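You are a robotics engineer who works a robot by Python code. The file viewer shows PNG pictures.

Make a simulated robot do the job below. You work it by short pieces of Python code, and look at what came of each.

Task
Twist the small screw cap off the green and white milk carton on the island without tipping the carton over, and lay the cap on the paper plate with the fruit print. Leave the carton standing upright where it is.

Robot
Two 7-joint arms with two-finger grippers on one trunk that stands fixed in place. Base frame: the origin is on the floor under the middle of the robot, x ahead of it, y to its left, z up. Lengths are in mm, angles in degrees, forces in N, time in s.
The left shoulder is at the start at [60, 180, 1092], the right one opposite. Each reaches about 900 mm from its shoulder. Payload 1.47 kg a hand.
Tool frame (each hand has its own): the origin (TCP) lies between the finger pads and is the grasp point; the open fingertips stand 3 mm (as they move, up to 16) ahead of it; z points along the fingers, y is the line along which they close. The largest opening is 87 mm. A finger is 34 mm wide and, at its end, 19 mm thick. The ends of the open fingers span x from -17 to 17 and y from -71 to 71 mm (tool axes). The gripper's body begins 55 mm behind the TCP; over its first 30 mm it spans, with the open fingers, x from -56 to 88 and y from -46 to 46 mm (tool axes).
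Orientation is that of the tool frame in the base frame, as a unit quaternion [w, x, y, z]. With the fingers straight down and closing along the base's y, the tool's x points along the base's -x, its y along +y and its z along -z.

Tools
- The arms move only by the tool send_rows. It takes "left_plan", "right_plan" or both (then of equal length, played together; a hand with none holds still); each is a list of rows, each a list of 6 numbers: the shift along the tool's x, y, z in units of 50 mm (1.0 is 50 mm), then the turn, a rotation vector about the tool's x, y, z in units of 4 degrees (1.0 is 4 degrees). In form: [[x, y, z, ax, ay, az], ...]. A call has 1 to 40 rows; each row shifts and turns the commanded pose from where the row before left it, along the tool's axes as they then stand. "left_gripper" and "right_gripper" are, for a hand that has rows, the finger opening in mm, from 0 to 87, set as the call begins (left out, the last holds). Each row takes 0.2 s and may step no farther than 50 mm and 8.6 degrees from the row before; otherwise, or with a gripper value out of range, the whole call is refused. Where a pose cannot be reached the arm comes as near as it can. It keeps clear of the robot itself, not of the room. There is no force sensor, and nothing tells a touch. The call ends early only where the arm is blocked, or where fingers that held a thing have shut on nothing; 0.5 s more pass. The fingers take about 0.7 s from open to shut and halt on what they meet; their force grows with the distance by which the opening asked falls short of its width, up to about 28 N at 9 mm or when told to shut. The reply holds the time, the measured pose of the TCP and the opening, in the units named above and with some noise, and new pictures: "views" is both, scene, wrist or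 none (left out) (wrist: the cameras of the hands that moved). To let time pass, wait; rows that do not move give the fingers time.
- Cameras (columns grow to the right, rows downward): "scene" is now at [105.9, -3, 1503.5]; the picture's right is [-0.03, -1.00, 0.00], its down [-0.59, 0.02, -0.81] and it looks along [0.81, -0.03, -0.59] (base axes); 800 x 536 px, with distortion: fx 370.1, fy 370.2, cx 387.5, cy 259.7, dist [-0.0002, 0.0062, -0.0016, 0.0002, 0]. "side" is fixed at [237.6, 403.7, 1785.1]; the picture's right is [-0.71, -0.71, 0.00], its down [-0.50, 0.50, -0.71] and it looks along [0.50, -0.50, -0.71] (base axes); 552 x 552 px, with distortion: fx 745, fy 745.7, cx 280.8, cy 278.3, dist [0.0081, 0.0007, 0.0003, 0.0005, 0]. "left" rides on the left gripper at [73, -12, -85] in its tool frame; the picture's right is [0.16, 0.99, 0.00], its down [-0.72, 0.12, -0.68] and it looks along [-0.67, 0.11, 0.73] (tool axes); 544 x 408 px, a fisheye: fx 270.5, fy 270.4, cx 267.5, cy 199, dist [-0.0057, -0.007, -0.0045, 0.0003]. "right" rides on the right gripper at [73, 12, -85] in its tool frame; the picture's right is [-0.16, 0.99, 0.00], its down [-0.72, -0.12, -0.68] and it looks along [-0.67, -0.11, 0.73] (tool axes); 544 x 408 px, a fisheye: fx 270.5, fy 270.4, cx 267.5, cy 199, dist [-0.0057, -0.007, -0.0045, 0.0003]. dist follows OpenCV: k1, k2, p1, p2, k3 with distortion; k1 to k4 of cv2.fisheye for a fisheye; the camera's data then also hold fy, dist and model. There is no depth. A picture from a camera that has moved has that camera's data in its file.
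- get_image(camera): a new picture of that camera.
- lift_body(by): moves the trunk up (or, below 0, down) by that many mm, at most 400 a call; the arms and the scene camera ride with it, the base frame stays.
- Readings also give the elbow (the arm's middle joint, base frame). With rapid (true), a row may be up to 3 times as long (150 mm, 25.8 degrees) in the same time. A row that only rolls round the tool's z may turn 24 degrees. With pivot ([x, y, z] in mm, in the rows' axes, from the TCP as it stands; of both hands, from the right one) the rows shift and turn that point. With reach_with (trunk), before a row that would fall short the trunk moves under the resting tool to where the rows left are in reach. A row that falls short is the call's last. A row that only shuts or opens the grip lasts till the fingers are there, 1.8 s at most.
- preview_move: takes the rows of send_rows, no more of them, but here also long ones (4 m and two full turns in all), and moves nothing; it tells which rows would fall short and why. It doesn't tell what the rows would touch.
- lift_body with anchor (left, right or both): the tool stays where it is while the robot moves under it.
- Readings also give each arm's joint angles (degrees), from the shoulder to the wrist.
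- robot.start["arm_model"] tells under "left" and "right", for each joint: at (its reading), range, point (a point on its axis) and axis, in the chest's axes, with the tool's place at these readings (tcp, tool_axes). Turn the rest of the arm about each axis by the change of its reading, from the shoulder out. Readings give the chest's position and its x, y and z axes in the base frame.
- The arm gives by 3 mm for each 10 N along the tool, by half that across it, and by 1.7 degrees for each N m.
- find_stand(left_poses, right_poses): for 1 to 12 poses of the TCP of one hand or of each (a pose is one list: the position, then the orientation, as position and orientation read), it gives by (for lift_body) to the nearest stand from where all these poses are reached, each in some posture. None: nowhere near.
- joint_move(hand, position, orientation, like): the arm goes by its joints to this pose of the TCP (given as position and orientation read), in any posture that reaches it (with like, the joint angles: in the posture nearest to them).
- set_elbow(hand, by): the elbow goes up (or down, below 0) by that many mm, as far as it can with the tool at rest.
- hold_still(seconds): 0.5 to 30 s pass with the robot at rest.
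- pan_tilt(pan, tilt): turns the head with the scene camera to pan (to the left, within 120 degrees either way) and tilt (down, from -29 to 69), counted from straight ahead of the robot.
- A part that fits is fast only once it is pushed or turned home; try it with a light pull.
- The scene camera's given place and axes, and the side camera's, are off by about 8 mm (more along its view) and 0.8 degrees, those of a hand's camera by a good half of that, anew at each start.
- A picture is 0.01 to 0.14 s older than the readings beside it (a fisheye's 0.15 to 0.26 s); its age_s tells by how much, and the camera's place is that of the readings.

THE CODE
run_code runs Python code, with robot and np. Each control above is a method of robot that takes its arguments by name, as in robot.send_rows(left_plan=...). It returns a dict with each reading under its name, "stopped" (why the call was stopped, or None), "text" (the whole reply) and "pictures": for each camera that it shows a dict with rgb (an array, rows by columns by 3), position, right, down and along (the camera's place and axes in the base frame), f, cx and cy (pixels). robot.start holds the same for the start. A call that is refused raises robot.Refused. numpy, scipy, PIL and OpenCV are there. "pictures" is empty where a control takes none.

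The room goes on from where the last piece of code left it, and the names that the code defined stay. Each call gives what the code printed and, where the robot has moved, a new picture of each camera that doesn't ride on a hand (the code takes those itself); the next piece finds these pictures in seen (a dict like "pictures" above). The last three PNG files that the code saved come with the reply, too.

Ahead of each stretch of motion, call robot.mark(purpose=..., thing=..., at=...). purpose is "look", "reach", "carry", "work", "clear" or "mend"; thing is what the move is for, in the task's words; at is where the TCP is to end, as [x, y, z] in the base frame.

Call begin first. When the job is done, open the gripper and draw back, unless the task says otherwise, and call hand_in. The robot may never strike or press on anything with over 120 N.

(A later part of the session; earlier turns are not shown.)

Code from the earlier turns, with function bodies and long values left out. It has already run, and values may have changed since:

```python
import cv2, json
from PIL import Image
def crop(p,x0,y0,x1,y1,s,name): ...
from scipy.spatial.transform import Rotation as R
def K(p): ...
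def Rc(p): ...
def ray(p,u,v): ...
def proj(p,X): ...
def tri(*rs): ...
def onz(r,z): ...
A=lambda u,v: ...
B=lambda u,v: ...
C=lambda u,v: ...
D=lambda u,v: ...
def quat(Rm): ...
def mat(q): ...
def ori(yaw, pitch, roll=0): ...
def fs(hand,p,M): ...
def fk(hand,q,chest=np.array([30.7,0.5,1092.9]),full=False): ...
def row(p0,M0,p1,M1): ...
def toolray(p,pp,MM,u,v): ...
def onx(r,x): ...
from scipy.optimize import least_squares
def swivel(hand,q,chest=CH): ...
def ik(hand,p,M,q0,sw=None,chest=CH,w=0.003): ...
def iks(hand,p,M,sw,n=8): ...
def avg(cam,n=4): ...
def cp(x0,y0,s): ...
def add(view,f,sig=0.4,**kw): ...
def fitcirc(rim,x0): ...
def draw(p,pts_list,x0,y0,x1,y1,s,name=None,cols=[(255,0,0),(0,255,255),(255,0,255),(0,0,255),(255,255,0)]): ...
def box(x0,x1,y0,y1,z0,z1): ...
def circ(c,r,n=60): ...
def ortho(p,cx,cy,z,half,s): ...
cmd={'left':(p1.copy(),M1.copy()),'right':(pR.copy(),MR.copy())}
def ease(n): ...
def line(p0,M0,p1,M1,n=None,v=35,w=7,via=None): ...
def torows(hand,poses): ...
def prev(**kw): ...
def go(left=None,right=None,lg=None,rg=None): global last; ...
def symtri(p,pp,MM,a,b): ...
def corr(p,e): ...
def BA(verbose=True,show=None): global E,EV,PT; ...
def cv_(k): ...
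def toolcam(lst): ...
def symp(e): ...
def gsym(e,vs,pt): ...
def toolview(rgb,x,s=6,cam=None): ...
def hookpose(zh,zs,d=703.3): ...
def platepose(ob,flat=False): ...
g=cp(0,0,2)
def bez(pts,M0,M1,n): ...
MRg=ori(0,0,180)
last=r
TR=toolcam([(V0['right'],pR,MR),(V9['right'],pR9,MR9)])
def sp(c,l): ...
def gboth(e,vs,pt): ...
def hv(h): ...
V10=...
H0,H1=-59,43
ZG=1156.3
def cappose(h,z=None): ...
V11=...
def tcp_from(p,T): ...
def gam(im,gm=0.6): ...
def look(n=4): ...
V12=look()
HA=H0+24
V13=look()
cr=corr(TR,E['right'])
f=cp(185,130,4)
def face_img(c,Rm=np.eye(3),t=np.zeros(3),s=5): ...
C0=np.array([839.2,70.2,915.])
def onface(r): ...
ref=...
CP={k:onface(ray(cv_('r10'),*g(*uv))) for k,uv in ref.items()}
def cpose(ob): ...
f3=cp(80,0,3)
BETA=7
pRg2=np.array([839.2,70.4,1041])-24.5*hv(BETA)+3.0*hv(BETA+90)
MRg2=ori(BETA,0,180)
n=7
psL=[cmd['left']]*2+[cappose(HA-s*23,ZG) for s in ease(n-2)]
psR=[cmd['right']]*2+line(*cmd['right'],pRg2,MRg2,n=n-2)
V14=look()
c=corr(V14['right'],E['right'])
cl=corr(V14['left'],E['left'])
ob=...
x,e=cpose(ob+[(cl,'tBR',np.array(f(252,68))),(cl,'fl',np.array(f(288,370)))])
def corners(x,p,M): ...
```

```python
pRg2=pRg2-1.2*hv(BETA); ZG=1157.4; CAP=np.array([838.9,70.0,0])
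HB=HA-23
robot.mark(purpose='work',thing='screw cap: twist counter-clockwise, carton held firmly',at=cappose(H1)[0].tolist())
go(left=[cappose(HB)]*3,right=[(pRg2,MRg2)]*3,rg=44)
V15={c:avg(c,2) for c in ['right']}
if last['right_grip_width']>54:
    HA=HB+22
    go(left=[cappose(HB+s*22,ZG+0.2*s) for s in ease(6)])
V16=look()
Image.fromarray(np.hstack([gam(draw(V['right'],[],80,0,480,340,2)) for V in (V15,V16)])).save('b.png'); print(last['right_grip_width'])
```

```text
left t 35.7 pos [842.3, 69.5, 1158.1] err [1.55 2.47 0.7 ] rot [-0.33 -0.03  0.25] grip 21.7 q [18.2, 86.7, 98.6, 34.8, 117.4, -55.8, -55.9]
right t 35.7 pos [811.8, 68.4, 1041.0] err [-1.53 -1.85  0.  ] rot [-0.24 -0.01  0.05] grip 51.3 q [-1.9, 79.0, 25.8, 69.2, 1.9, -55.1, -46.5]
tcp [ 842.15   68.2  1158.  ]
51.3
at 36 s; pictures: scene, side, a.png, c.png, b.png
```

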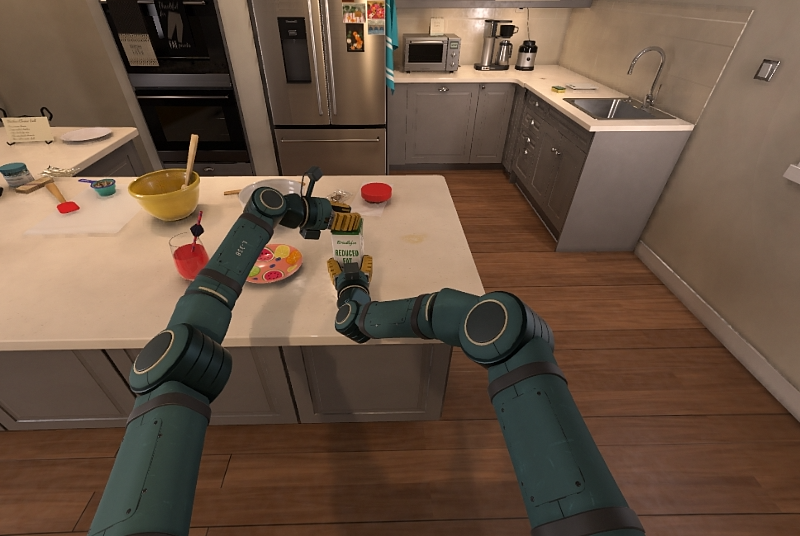

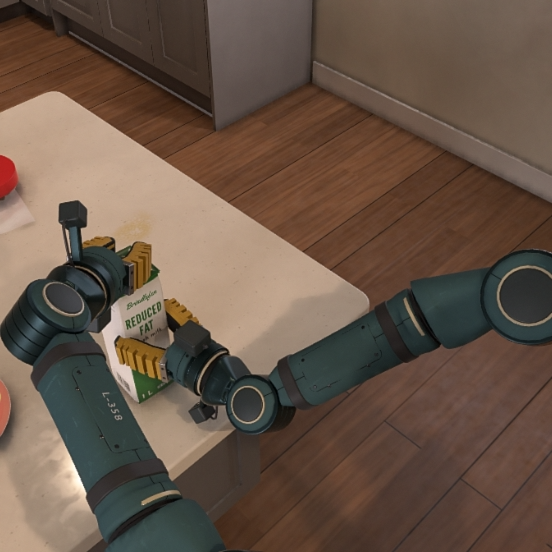

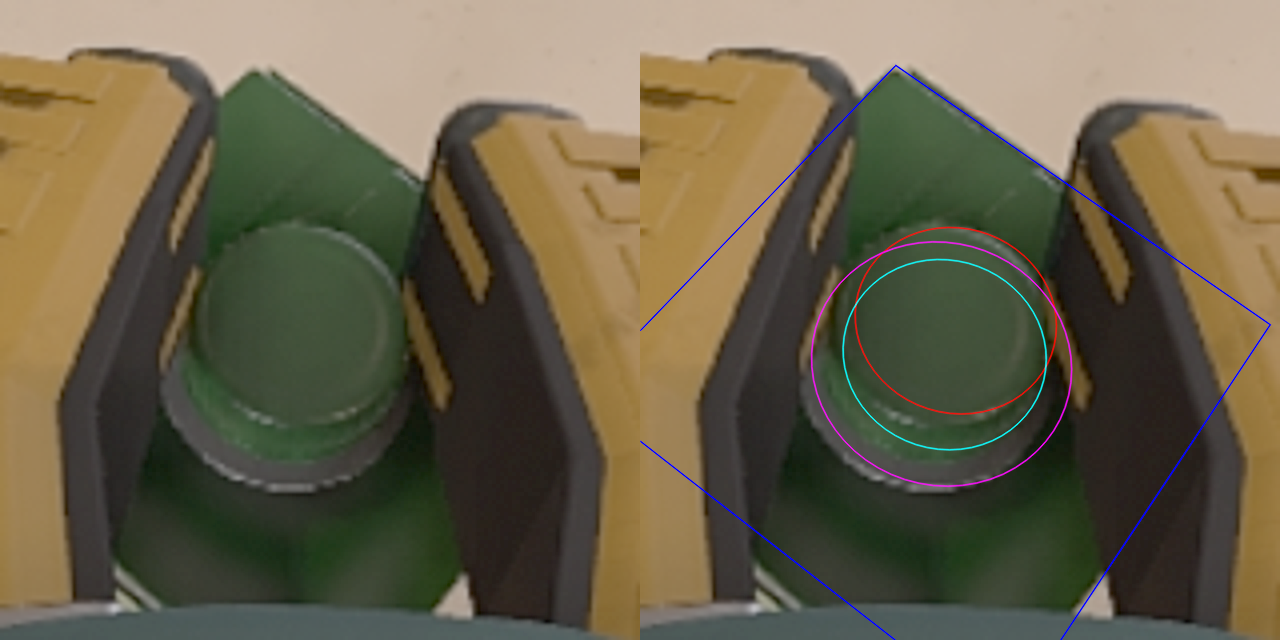

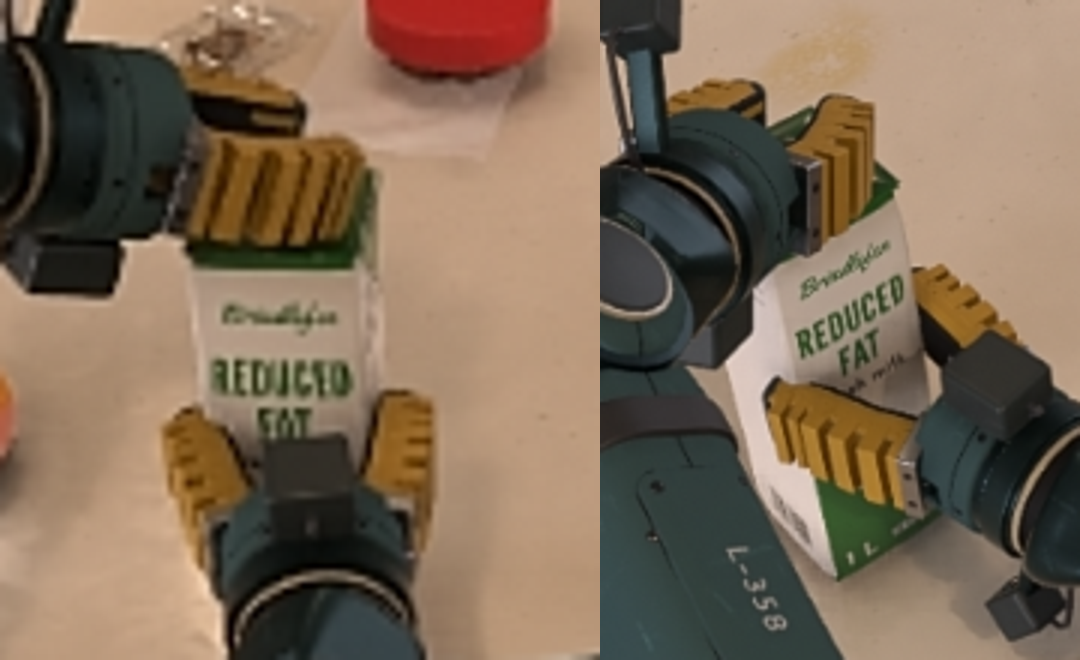

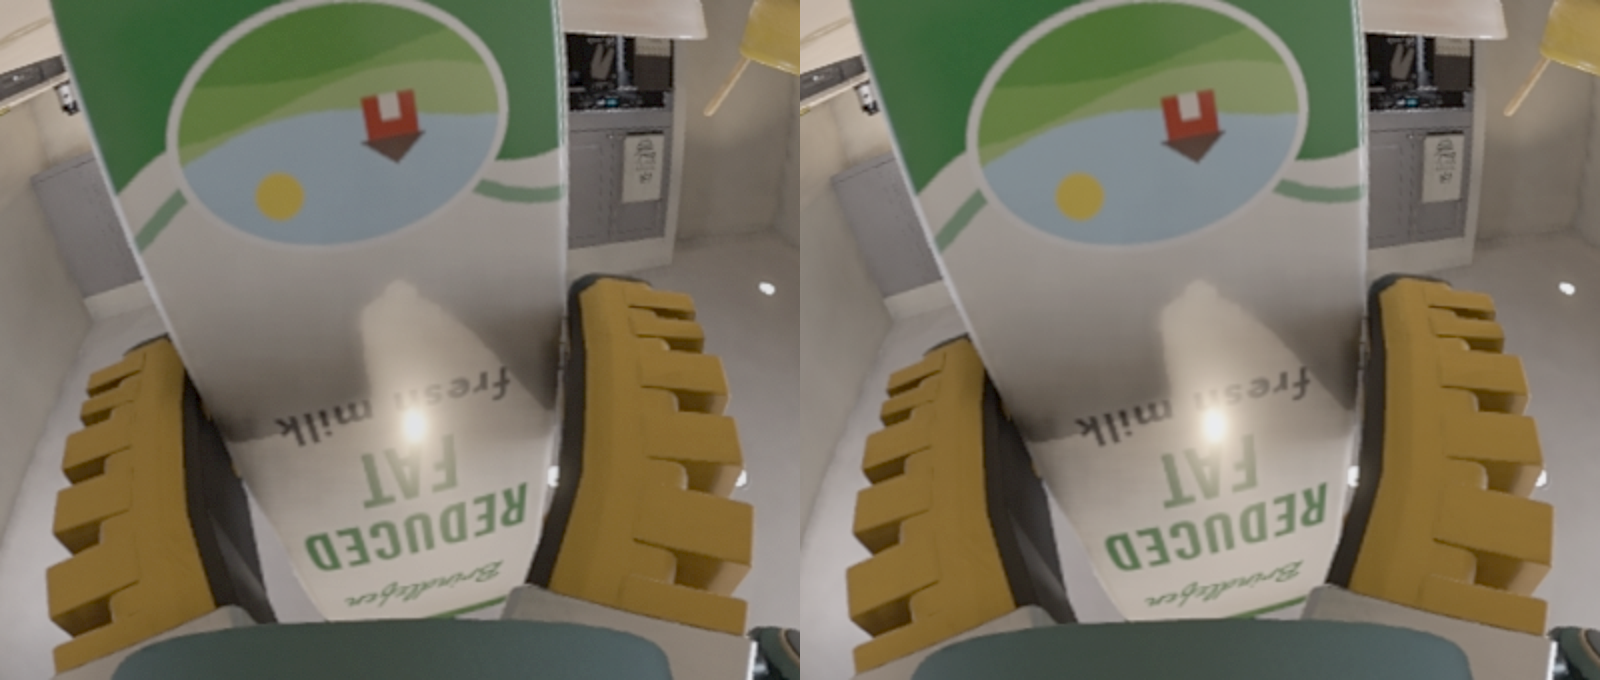

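```python
from scipy.ndimage import map_coordinates, gaussian_filter
# photometric fit of the front face in the right tool frame
ys=np.arange(42,99.1,0.75); zs=np.r_[np.arange(978,1012,0.75),np.arange(1050,1088,0.75)]
ZZ,YY=np.meshgrid(zs,ys,indexing='ij'); FP=np.c_[(805.2+2.2*((YY-70.4)/32)**2).ravel(),YY.ravel(),ZZ.ravel()]
def chroma(rgb,s):
    a=rgb.astype(float)+8; a=a/a.sum(2,keepdims=True); return [gaussian_filter(a[...,i],s) for i in range(3)]
def samp(ch,uv): return np.concatenate([map_coordinates(c_,[uv[:,1],uv[:,0]],order=1,mode='nearest') for c_ in ch])
CM=np.array([839.2,70.3,1041.])
def Rx(x): return R.from_rotvec(np.radians([x[3],x[4],0])).as_matrix()@R.from_euler('z',x[5],degrees=True).as_matrix()
def facefit(img,x0):
    # x: carton centre (ahead, left, up) from the TCP and turn relative to the hand
    x=np.array(x0,float); uv0=proj(cv_('r10'),FP)
    for s in (5,2.5,1):
        a=samp(chroma(V10['right']['rgb'],s),uv0); ch=chroma(img,s)
        r_=least_squares(lambda x:samp(ch,proj(cr,((FP-CM)@Rx(x).T+x[:3])@MRg))-a,x,diff_step=None,x_scale=1); x=r_.x
    return x,r_.fun.std()
def section(x,img):
    im=gam(toolview(img,14,cam=cr)); a=np.linspace(0,2*np.pi,200)
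    t=np.linspace(-1,1,15); side=np.c_[-34+2.2*t*t,32*t]; sq=np.vstack([side@np.array([[np.cos(k),-np.sin(k)],[np.sin(k),np.cos(k)]]) for k in np.arange(5)*np.pi/2])
    for pts,col in [(sq,(255,0,0)),(35*np.c_[np.cos(a),np.sin(a)],(255,0,255))]:
        X=(np.c_[pts,np.full(len(pts),-14)]@Rx(x).T+x[:3])
        cv2.polylines(im,[np.round(np.c_[(X[:,1]+85)*6,(25-X[:,0])*6]).astype(np.int32)],False,col,1,cv2.LINE_AA)
    return im[:400]
ims=[]
for V,x0 in [(V10,[22,0,0,0,0,0]),(V11,[22,0,0,0,0,0]),(V12,[22,0,0,0,0,0]),(V13,[22,2,0,0,0,17]),(V14,[24,-3,0,0,0,-8]),(V16,[28,-2,0,0,0,-10])]:
    x,e=facefit(V['right']['rgb'],x0); print(x,e); ims.append(section(x,V['right']['rgb']))
Image.fromarray(np.vstack([ims[2],ims[3],ims[5]])).save('a.png')
print(tcp_from(V16['right'],TR)[0],pRg2)
```

```text
[22.42 -0.69  1.47 -0.05  0.14 -0.23] 2.218679002875094e-15
[21.75 -0.33  1.21 -0.07  0.13 -0.21] 0.0021975420241766666
[22.33 -0.3   1.3  -0.07 -0.01 -0.31] 0.002500719777487494
[22.93  1.24  1.62  0.06 -0.31 16.02] 0.014175262631099533
[24.55 -4.09  1.2   0.04  0.06 -8.99] 0.006094755744814916
[26.21 -4.05  1.87 -0.01 -0.02 -9.8 ] 0.007036400271585775
[ 812.55   69.52 1039.8 ] [ 813.33   70.25 1041.  ]
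at 36 s; pictures: a.png
```

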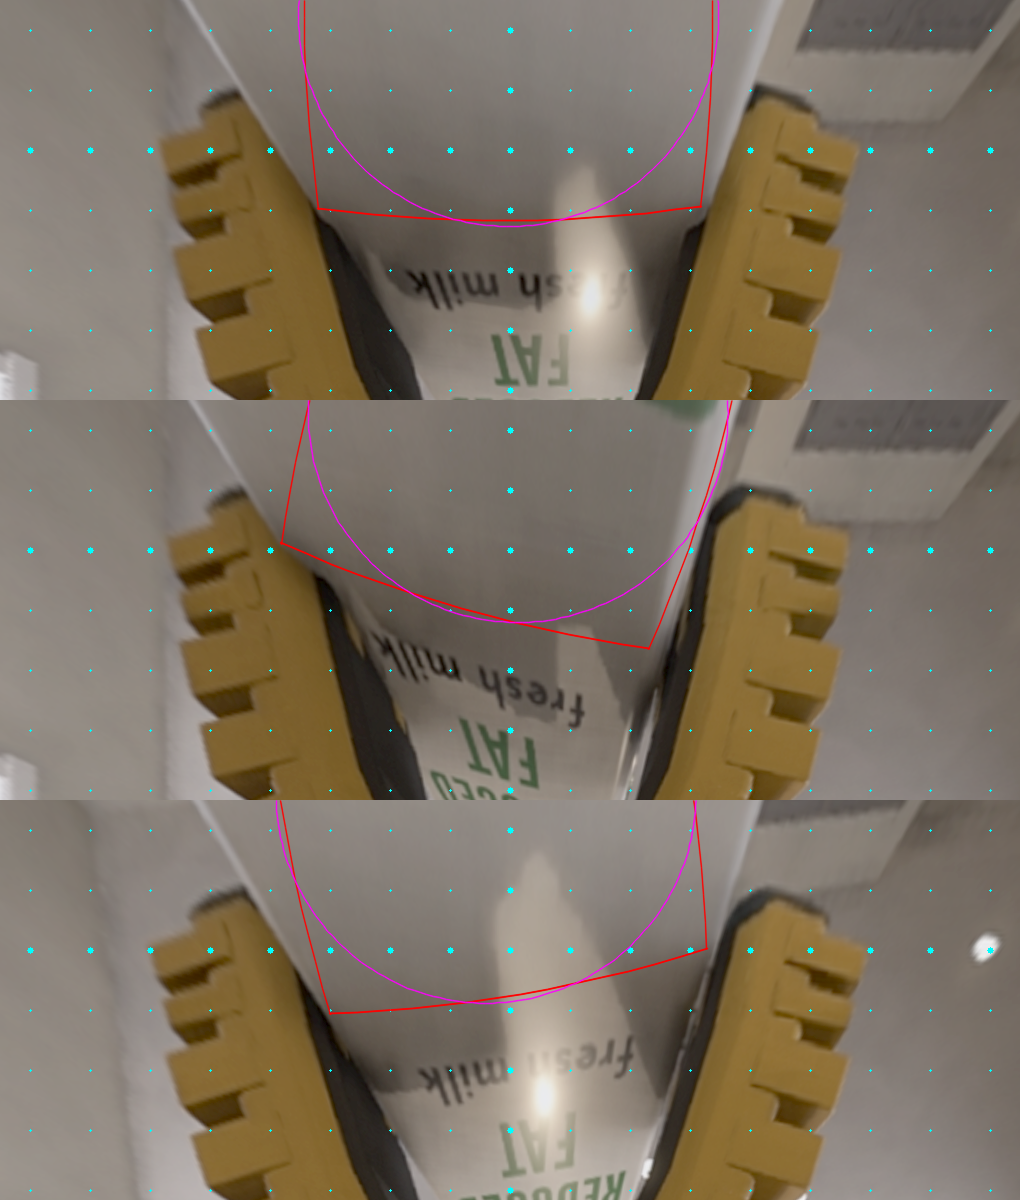

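```python
r=robot.hold_still(seconds=0.5); last=r; print(r['text'])
V17=look()
x,e=facefit(V17['right']['rgb'],[28,0,0,0,0,-10]); print(x,e)
Image.fromarray(np.vstack([section(x,V17['right']['rgb']),gam(draw(V17['right'],[],100,80,440,320,3))])).save('b.png')
print(tcp_from(V17['right'],TR)[0],pRg2)
```

```text
t: 36.2
left_position: [842.4, 69.5, 1158.1]
left_orientation: [0.271, 0.725, -0.399, 0.492]
left_grip_width: 21.7
left_joint angles: [18.1, 86.7, 98.5, 34.8, 117.4, -55.8, -55.9]
left_elbow: [418.1, 260.1, 1171.8]
right_position: [811.9, 68.3, 1041.0]
right_orientation: [0.706, -0.045, 0.706, 0.043]
right_grip_width: 51.3
right_joint angles: [-1.9, 79.0, 25.8, 69.2, 1.9, -55.1, -46.5]
right_elbow: [424.7, -163.5, 1214.9]
trunk travel left (down, up): [-172.0, 58.0]
chest position: [31.1, 0.7, 1172.1]
chest axes: [[1.0, 0.0, 0.0001], [0.0, 1.0, 0.0001], [-0.0001, -0.0001, 1.0]]
head pan, tilt: [-1.8, 36.0]
tcp [ 842.17   68.15 1157.98]
[ 27.96  -1.34   1.8    0.18   0.07 -12.04] 0.010682014780289411
[ 812.55   69.5  1039.79] [ 813.33   70.25 1041.  ]
at 36 s; pictures: scene, side, a.png, c.png, b.png
```

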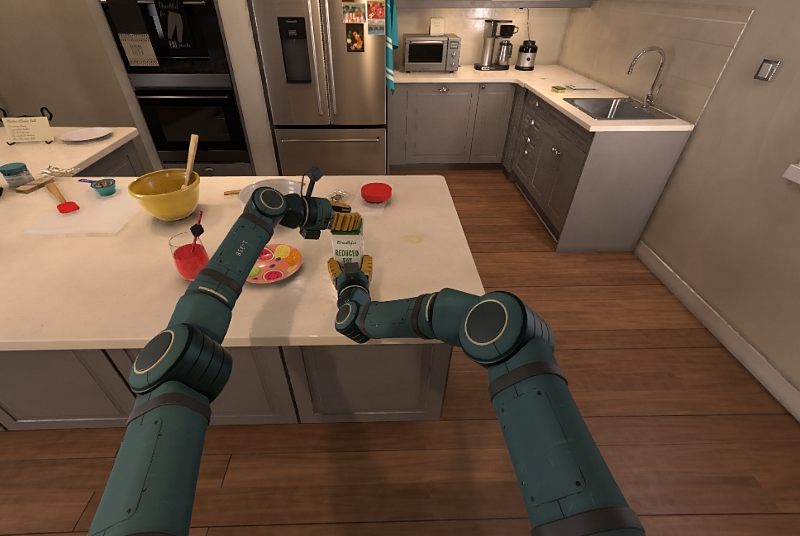

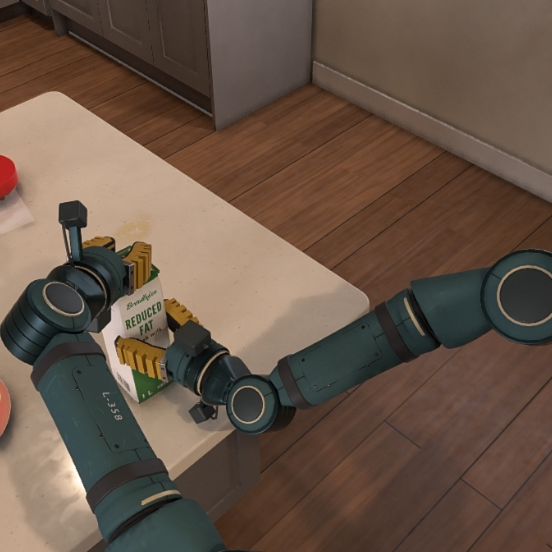

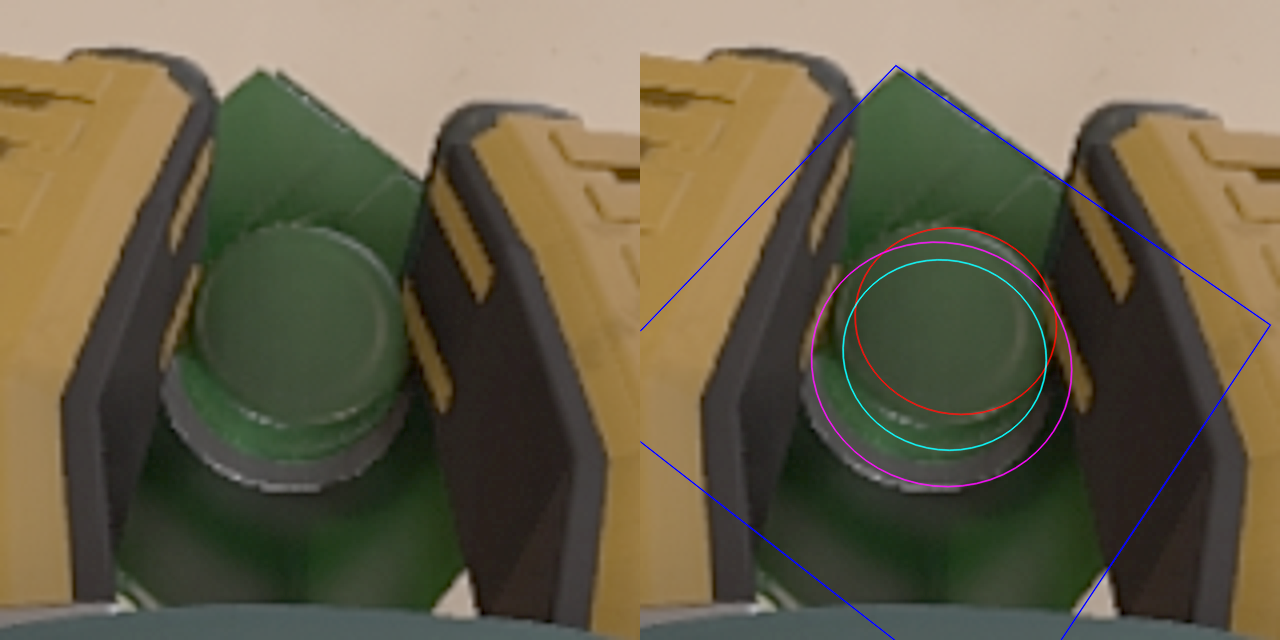

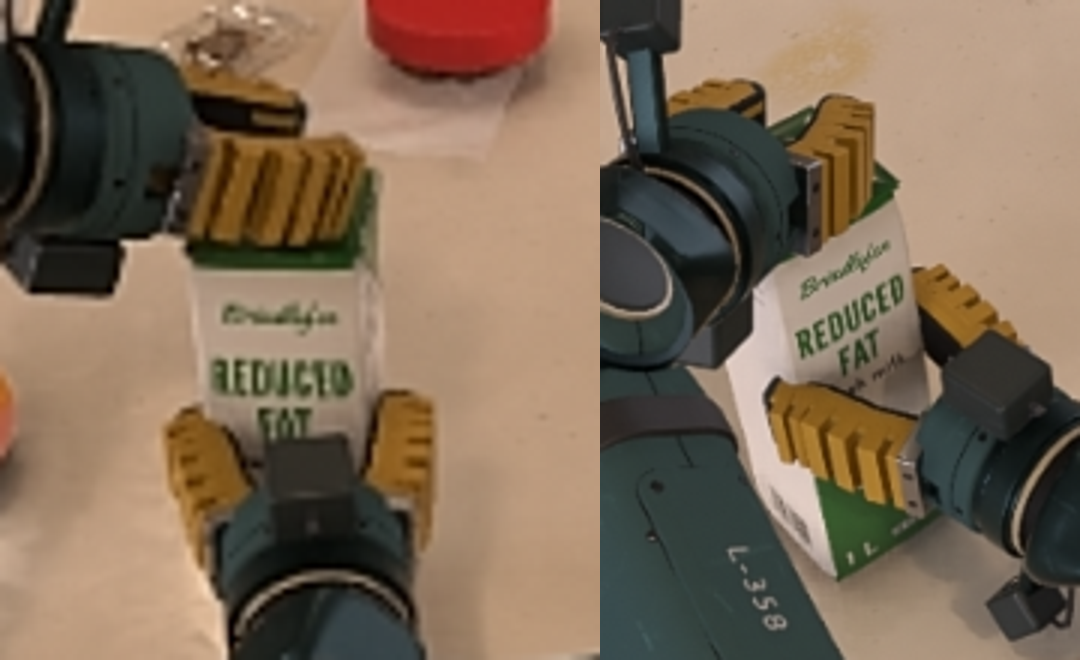

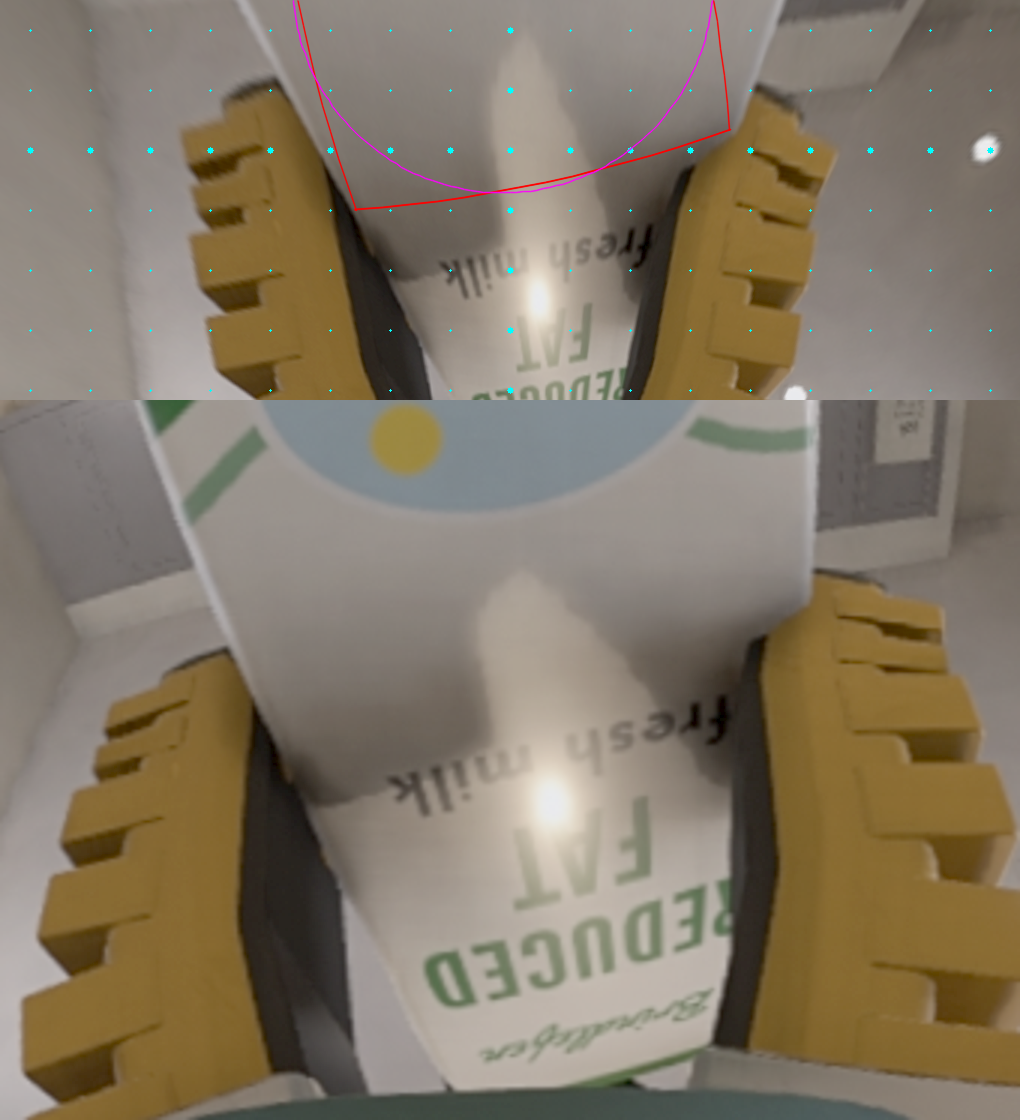

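```python
HA=HB+24
go(left=[cappose(HB+s*24,ZG+0.2*s) for s in ease(6)]+[cappose(HA,ZG+.2)])
V18=look(); print(last['right_grip_width'],last['right_position'])
best=min([facefit(V18['right']['rgb'],[27,0,1.5,0,0,a]) for a in (-10,0,10)],key=lambda t:t[1]); print(best)
Image.fromarray(np.vstack([section(best[0],V18['right']['rgb']),gam(draw(V18['right'],[],100,80,440,320,3))])).save('b.png')
```

```text
left t 38.0 pos [842.6, 69.9, 1159.0] err [0.8  1.86 1.4 ] rot [-0.2   0.15  0.02] grip 21.7 q [26.4, 77.0, 76.3, 62.4, 92.3, -27.3, -0.8]
tcp [ 843.03   67.62 1158.19]
51.3 [811.6, 68.2, 1041.0]
(array([ 28.08,  -1.31,   1.78,   0.15,   0.08, -12.08]), np.float64(0.011090367642920585))
at 38 s; pictures: scene, side, a.png, c.png, b.png
```

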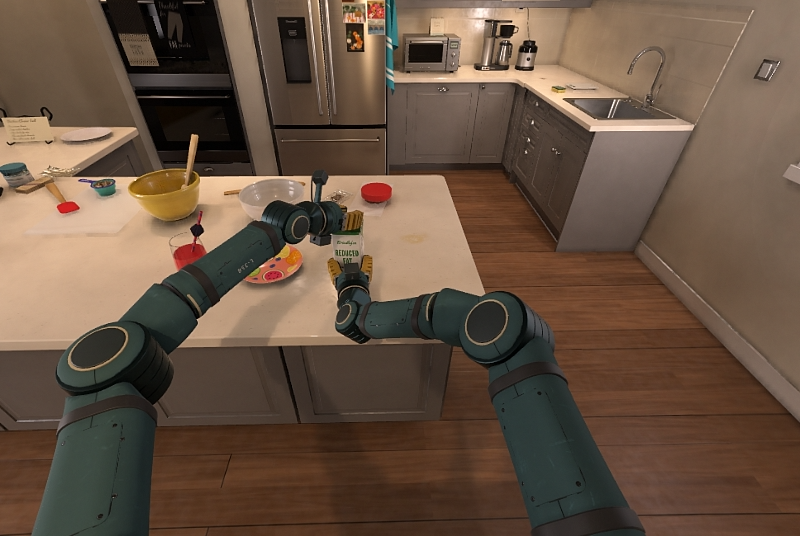

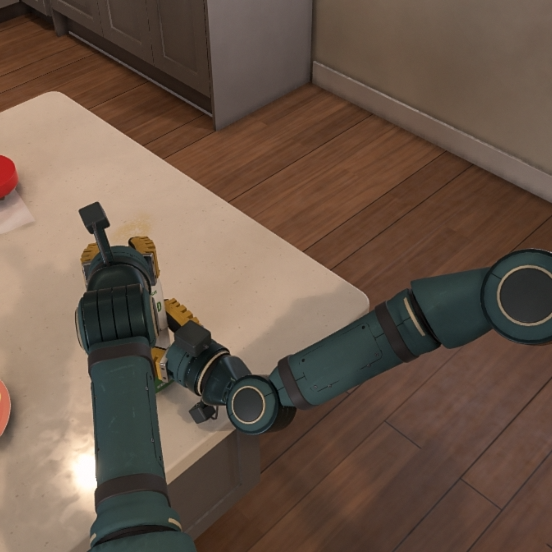

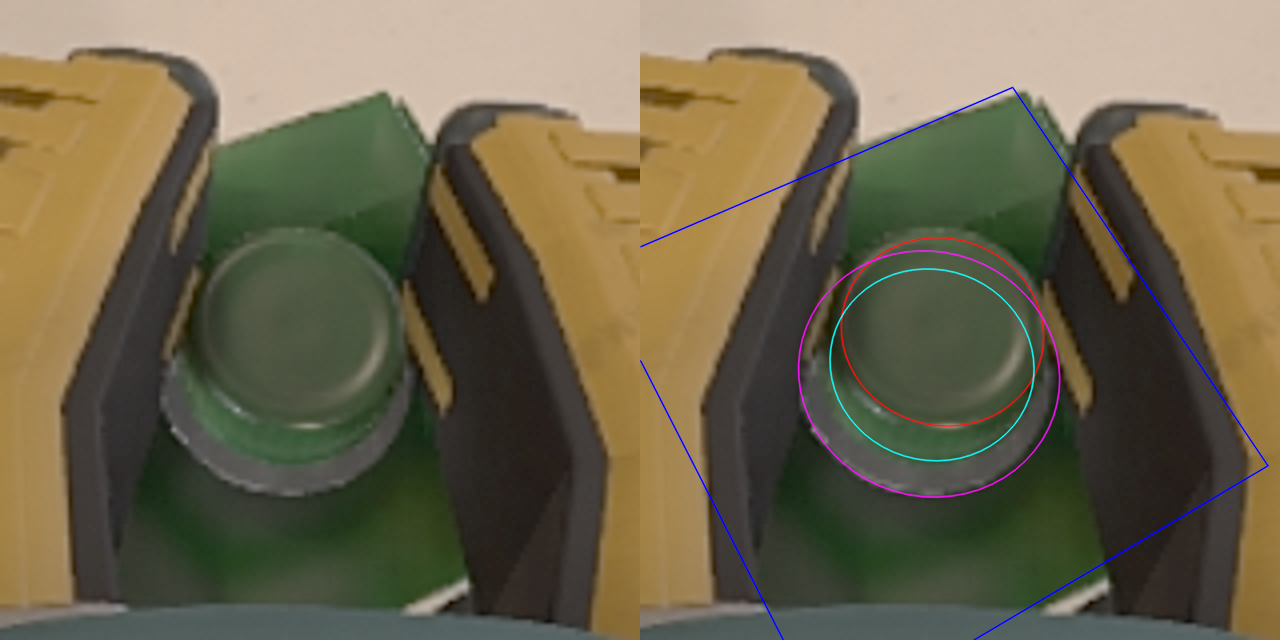

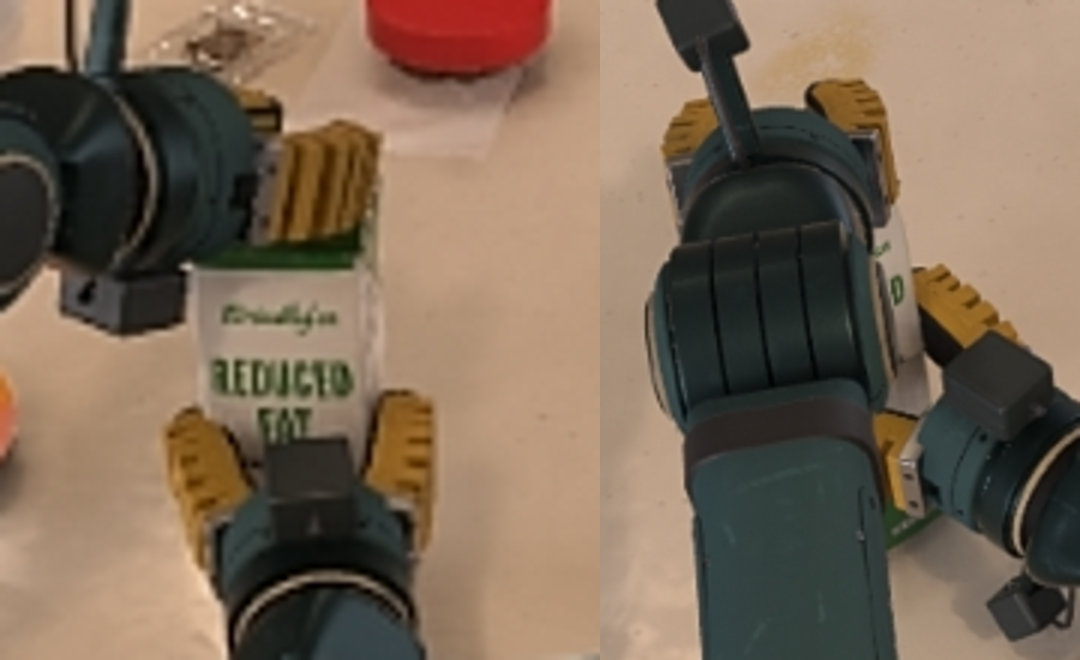

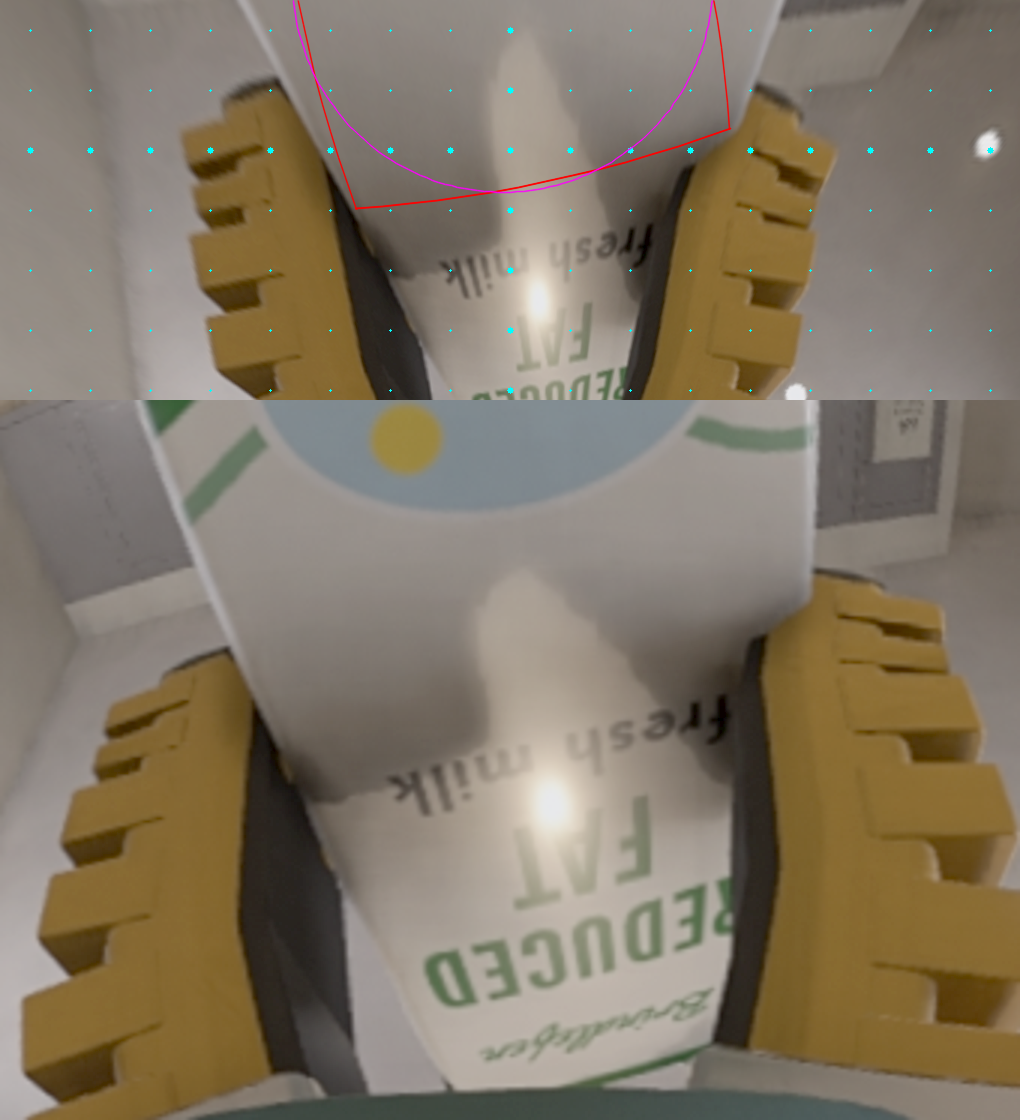

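```python
CAP=np.array([839.8,70.9,0])
ps=[cappose(HA+s*(H1-HA),ZG+0.2+0.7*s) for s in ease(12)]
t=prev(left=ps); print(t)
if t.startswith('every'):
    go(left=ps)
    V19=look(); print(last['right_grip_width'],last['right_position'])
    print(facefit(V19['right']['rgb'],best[0]))
```

```text
every row is in reach
left t 41.1 pos [844.7, 74.7, 1159.8] err [2.34 1.41 1.5 ] rot [-0.31 -0.19  0.36] grip 21.3 q [-6.9, 84.5, 60.9, 30.5, 34.4, -79.5, 84.0]
tcp [ 844.81   74.   1159.22]
50.7 [812.5, 69.6, 1042.3]
(array([ 29.57,  -1.64,   1.46,  -0.16,   0.2 , -14.97]), np.float64(0.012293260135087594))
at 41 s; pictures: scene, side, a.png, c.png, b.png
```

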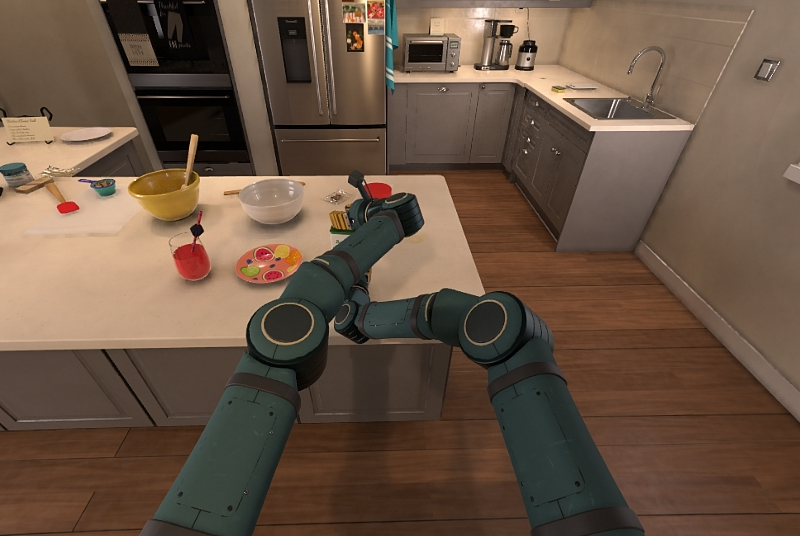

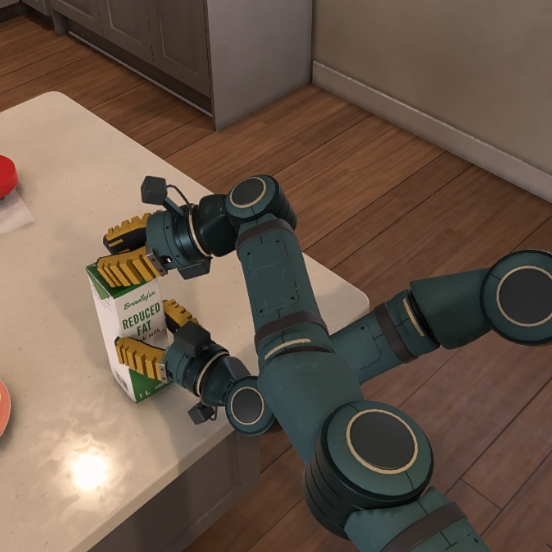

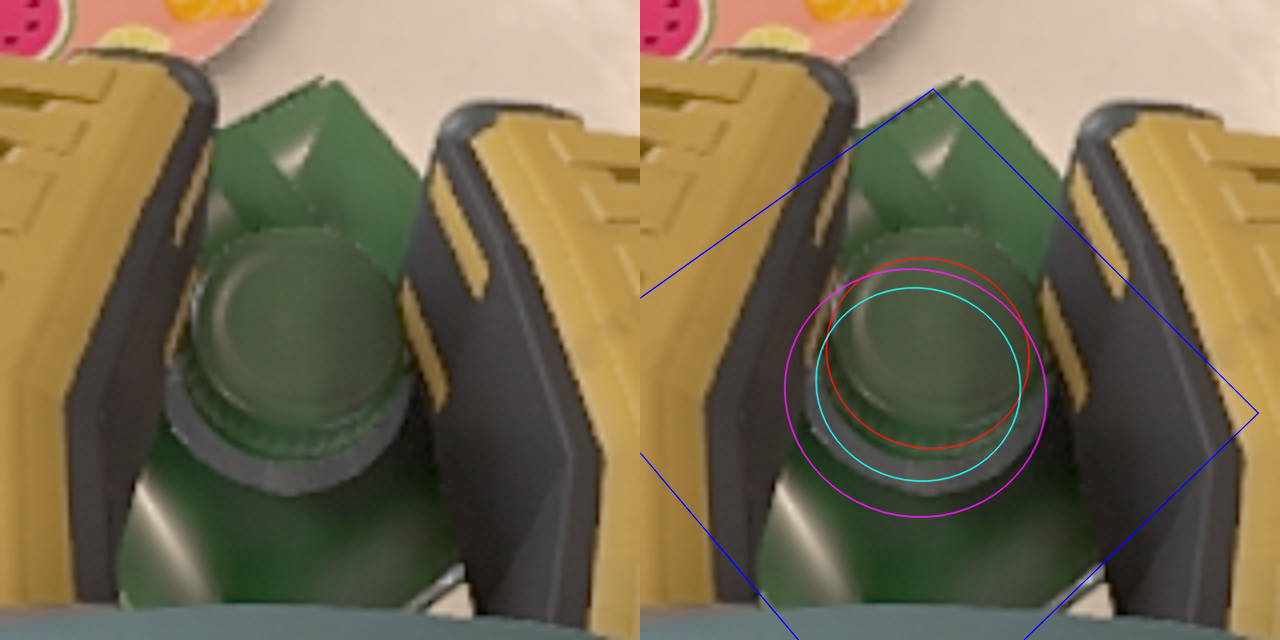

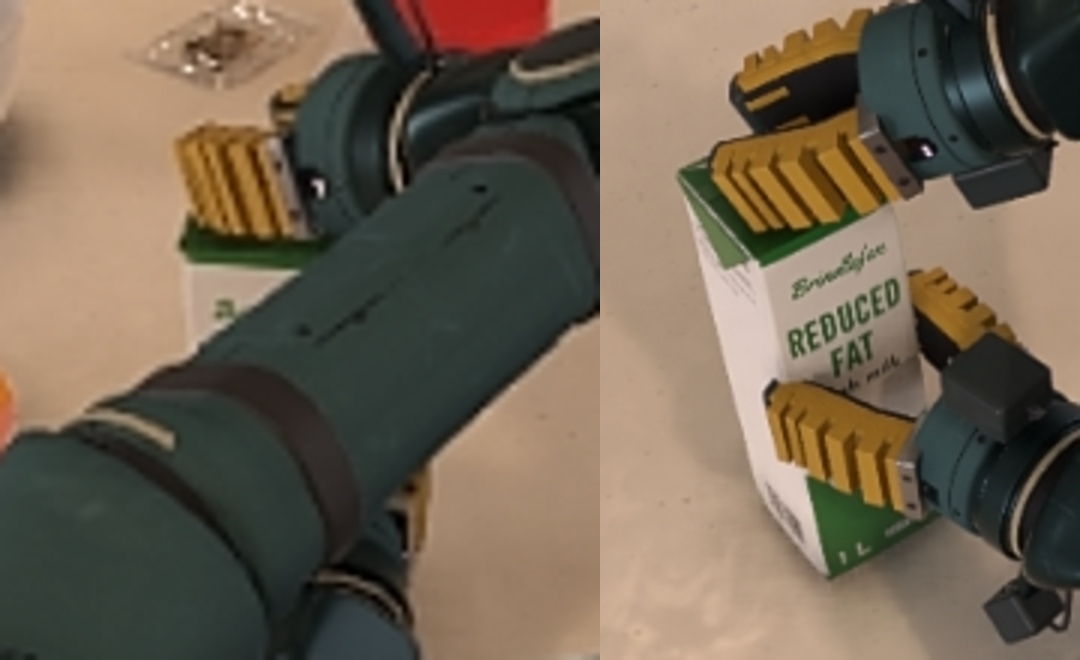

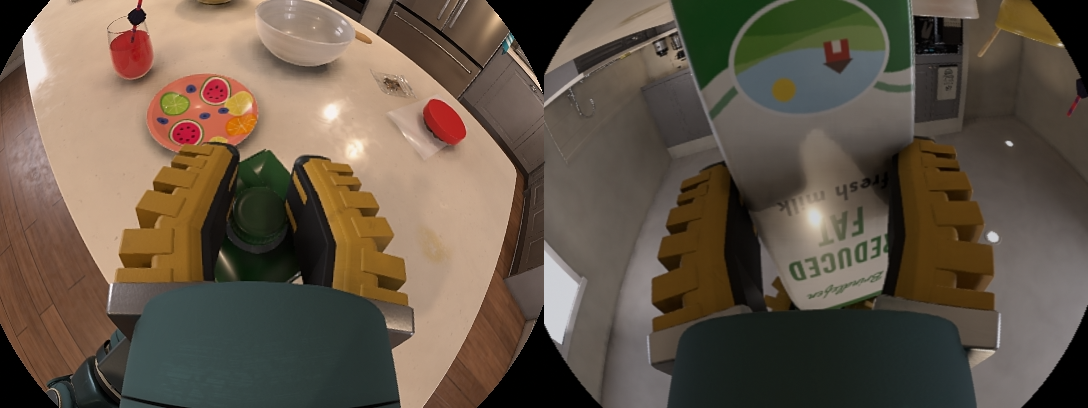

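```python
CC=np.array([842.0,72.0,1041]); YAW=-7.7
def rightpose(CC,YAW,beta=3,zc=-8.5):
    M=ori(YAW+beta,0,180)
    a,b=[M.T@(-30.7*hv(YAW)+s*33.5*hv(YAW+90)) for s in (-1,1)]
    y0=(a[1]+b[1]-(b[2]-a[2])*np.tan(np.radians(16)))/2; z0=(a[2]+b[2])/2-zc
    return CC+M@[0,y0,z0],M
pRg3,MRg3=rightpose(CC,YAW); print(pRg3)
robot.mark(purpose='work',thing='screw cap: let go and swing back for the next stroke; hold on the carton reseated',at=cappose(H0)[0].tolist())
go(right=[cmd['right']]*2+line(*cmd['right'],pRg3,MRg3,n=4),rg=72)
CAP=np.array([841.3,71.4,0]); ZG=1158.2
psL=[cmd['left']]*3+[cappose(H1+s*(H0-H1),ZG+2*np.sin(np.pi*s)) for s in ease(15)]
t=prev(left=psL); print(t)
if t.startswith('every'):
    go(left=psL,lg=38)
    V20=look(); x,e=facefit(V20['right']['rgb'],[23,-1,1.5,0,0,-3]); print(x,e,tcp_from(V20['right'],TR)[0])
    Image.fromarray(section(x,V20['right']['rgb'])).save('b.png')
```

```text
[ 820.01   74.92 1041.  ]
right t 43.1 pos [819.6, 75.4, 1040.2] err [-0.41  0.48 -0.8 ] rot [ 0.24 -0.09  0.08] grip 72.6 q [-6.8, 83.6, 26.7, 60.7, 13.5, -62.2, -53.7]
every row is in reach
left t 47.6 pos [843.7, 68.5, 1159.7] err [0.6 0.1 1.5] rot [-0.12  0.14  0.36] grip 39.9 q [16.2, 85.4, 95.5, 30.6, 122.3, -57.3, -59.1]
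tcp [ 843.38   67.69 1160.76]
[21.99 -0.79  1.61 -0.28  0.03 -2.11] 0.005299581840389771 [ 819.67   75.97 1040.36]
at 48 s; pictures: scene, side, a.png, c.png, b.png
```

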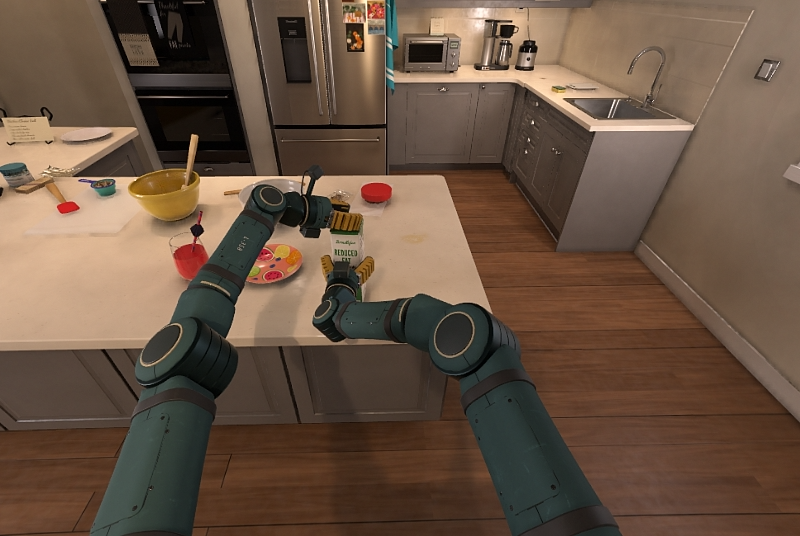

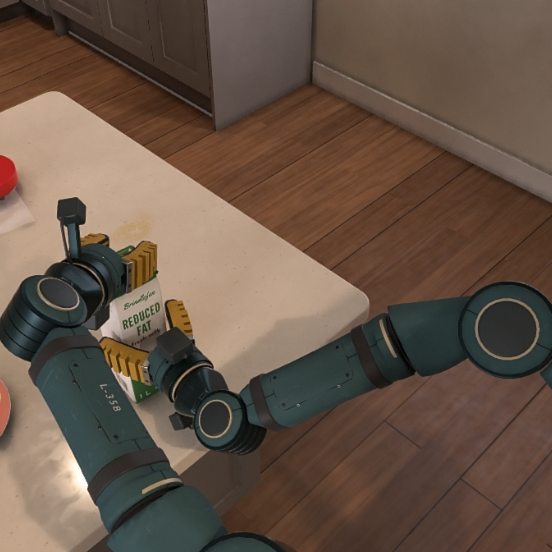

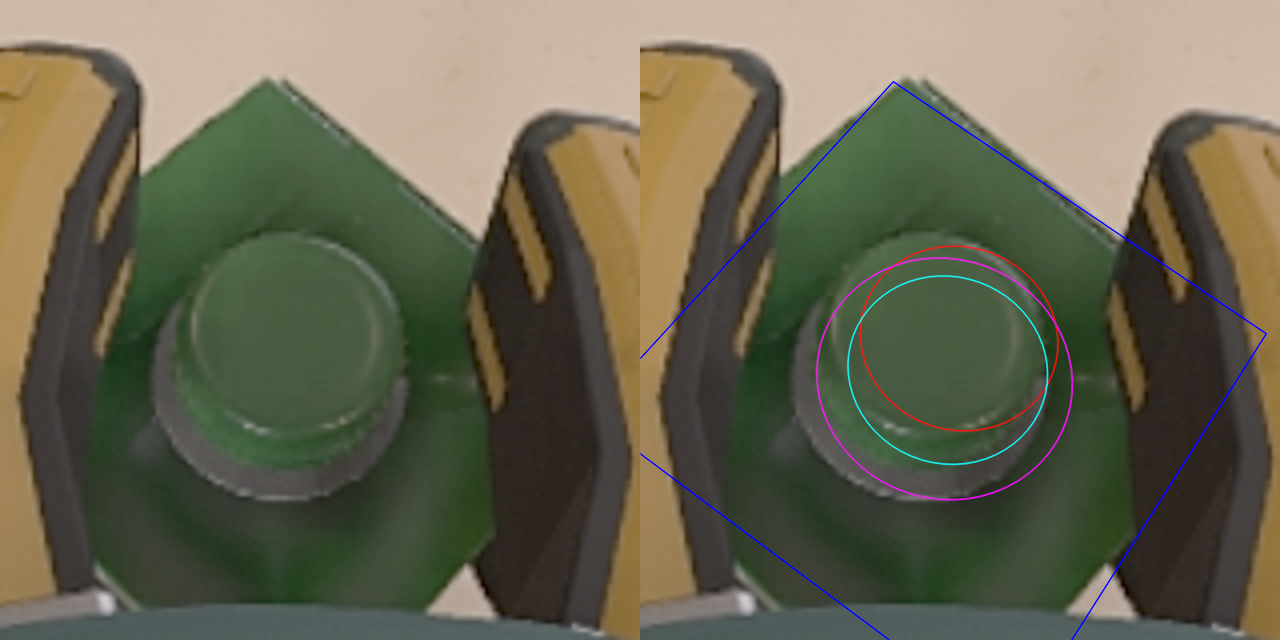

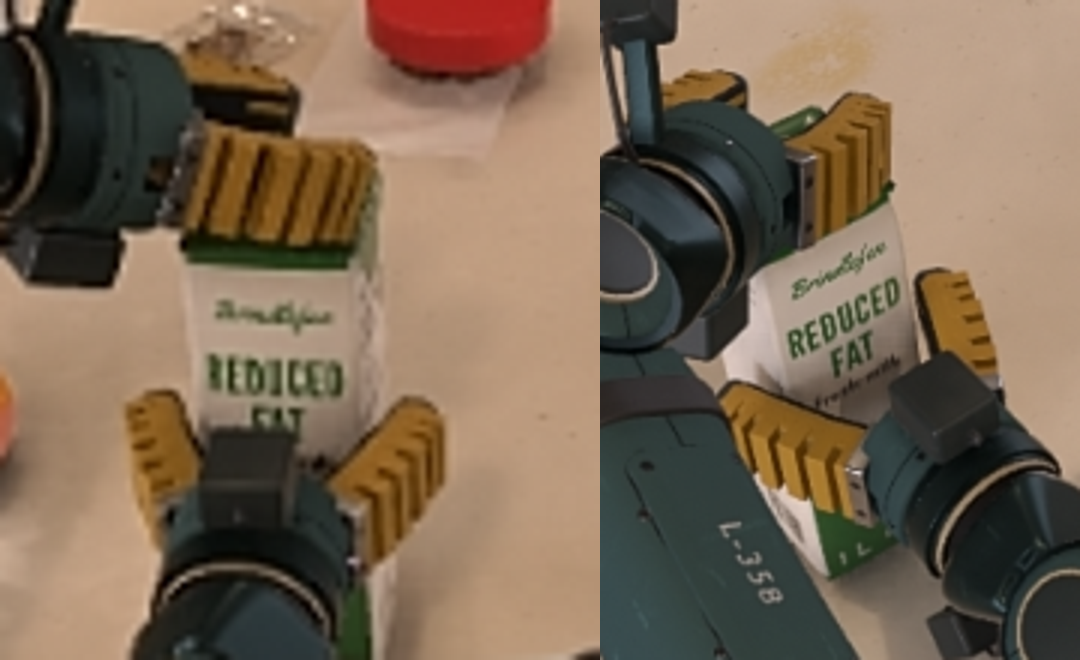

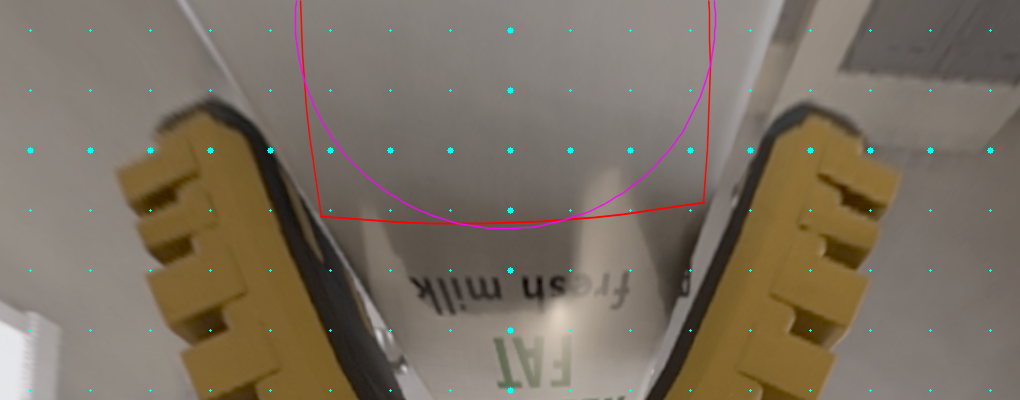

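```python
CAP=np.array([841.5,72.0,0]); ZG=1156.8
robot.mark(purpose='work',thing='screw cap: twist counter-clockwise, carton held',at=cappose(H1)[0].tolist())
go(left=[cappose(H0)]*4,right=[(pRg3-0.8*hv(-5),MRg3)]*4,lg=13,rg=56)
if 19<last['left_grip_width']<26 and last['right_grip_width']>57.5:
    ps=[cappose(H0+s*(H1-H0),ZG+1.0*s) for s in ease(15)]
    go(left=ps)
V21=look(); print(last['right_grip_width'],facefit(V21['right']['rgb'],[23,-1,1.5,0,0,-2]))
```

```text
left t 48.4 pos [844.7, 69.3, 1160.3] err [1.4 0.3 3.5] rot [-0.2   0.19  0.31] grip 22.5 q [16.3, 85.5, 95.6, 30.6, 122.3, -57.2, -59.3]
right t 48.4 pos [819.2, 75.3, 1040.2] err [-0.01  0.31 -0.8 ] rot [ 0.08 -0.08  0.24] grip 60.6 q [-6.7, 83.7, 26.7, 60.8, 13.5, -62.3, -53.7]
left t 52.0 pos [844.0, 74.9, 1161.7] err [-0.06  0.51  3.9 ] rot [-0.01  0.    0.04] grip 22.5 q [-7.5, 83.5, 55.9, 30.4, 39.0, -78.5, 84.7]
tcp [ 844.79   74.6  1161.13]
60.5 (array([22.66, -0.66,  2.02, -0.49, -0.09, -2.25]), np.float64(0.006115946699749343))
at 52 s; pictures: scene, side, a.png, c.png, b.png
```

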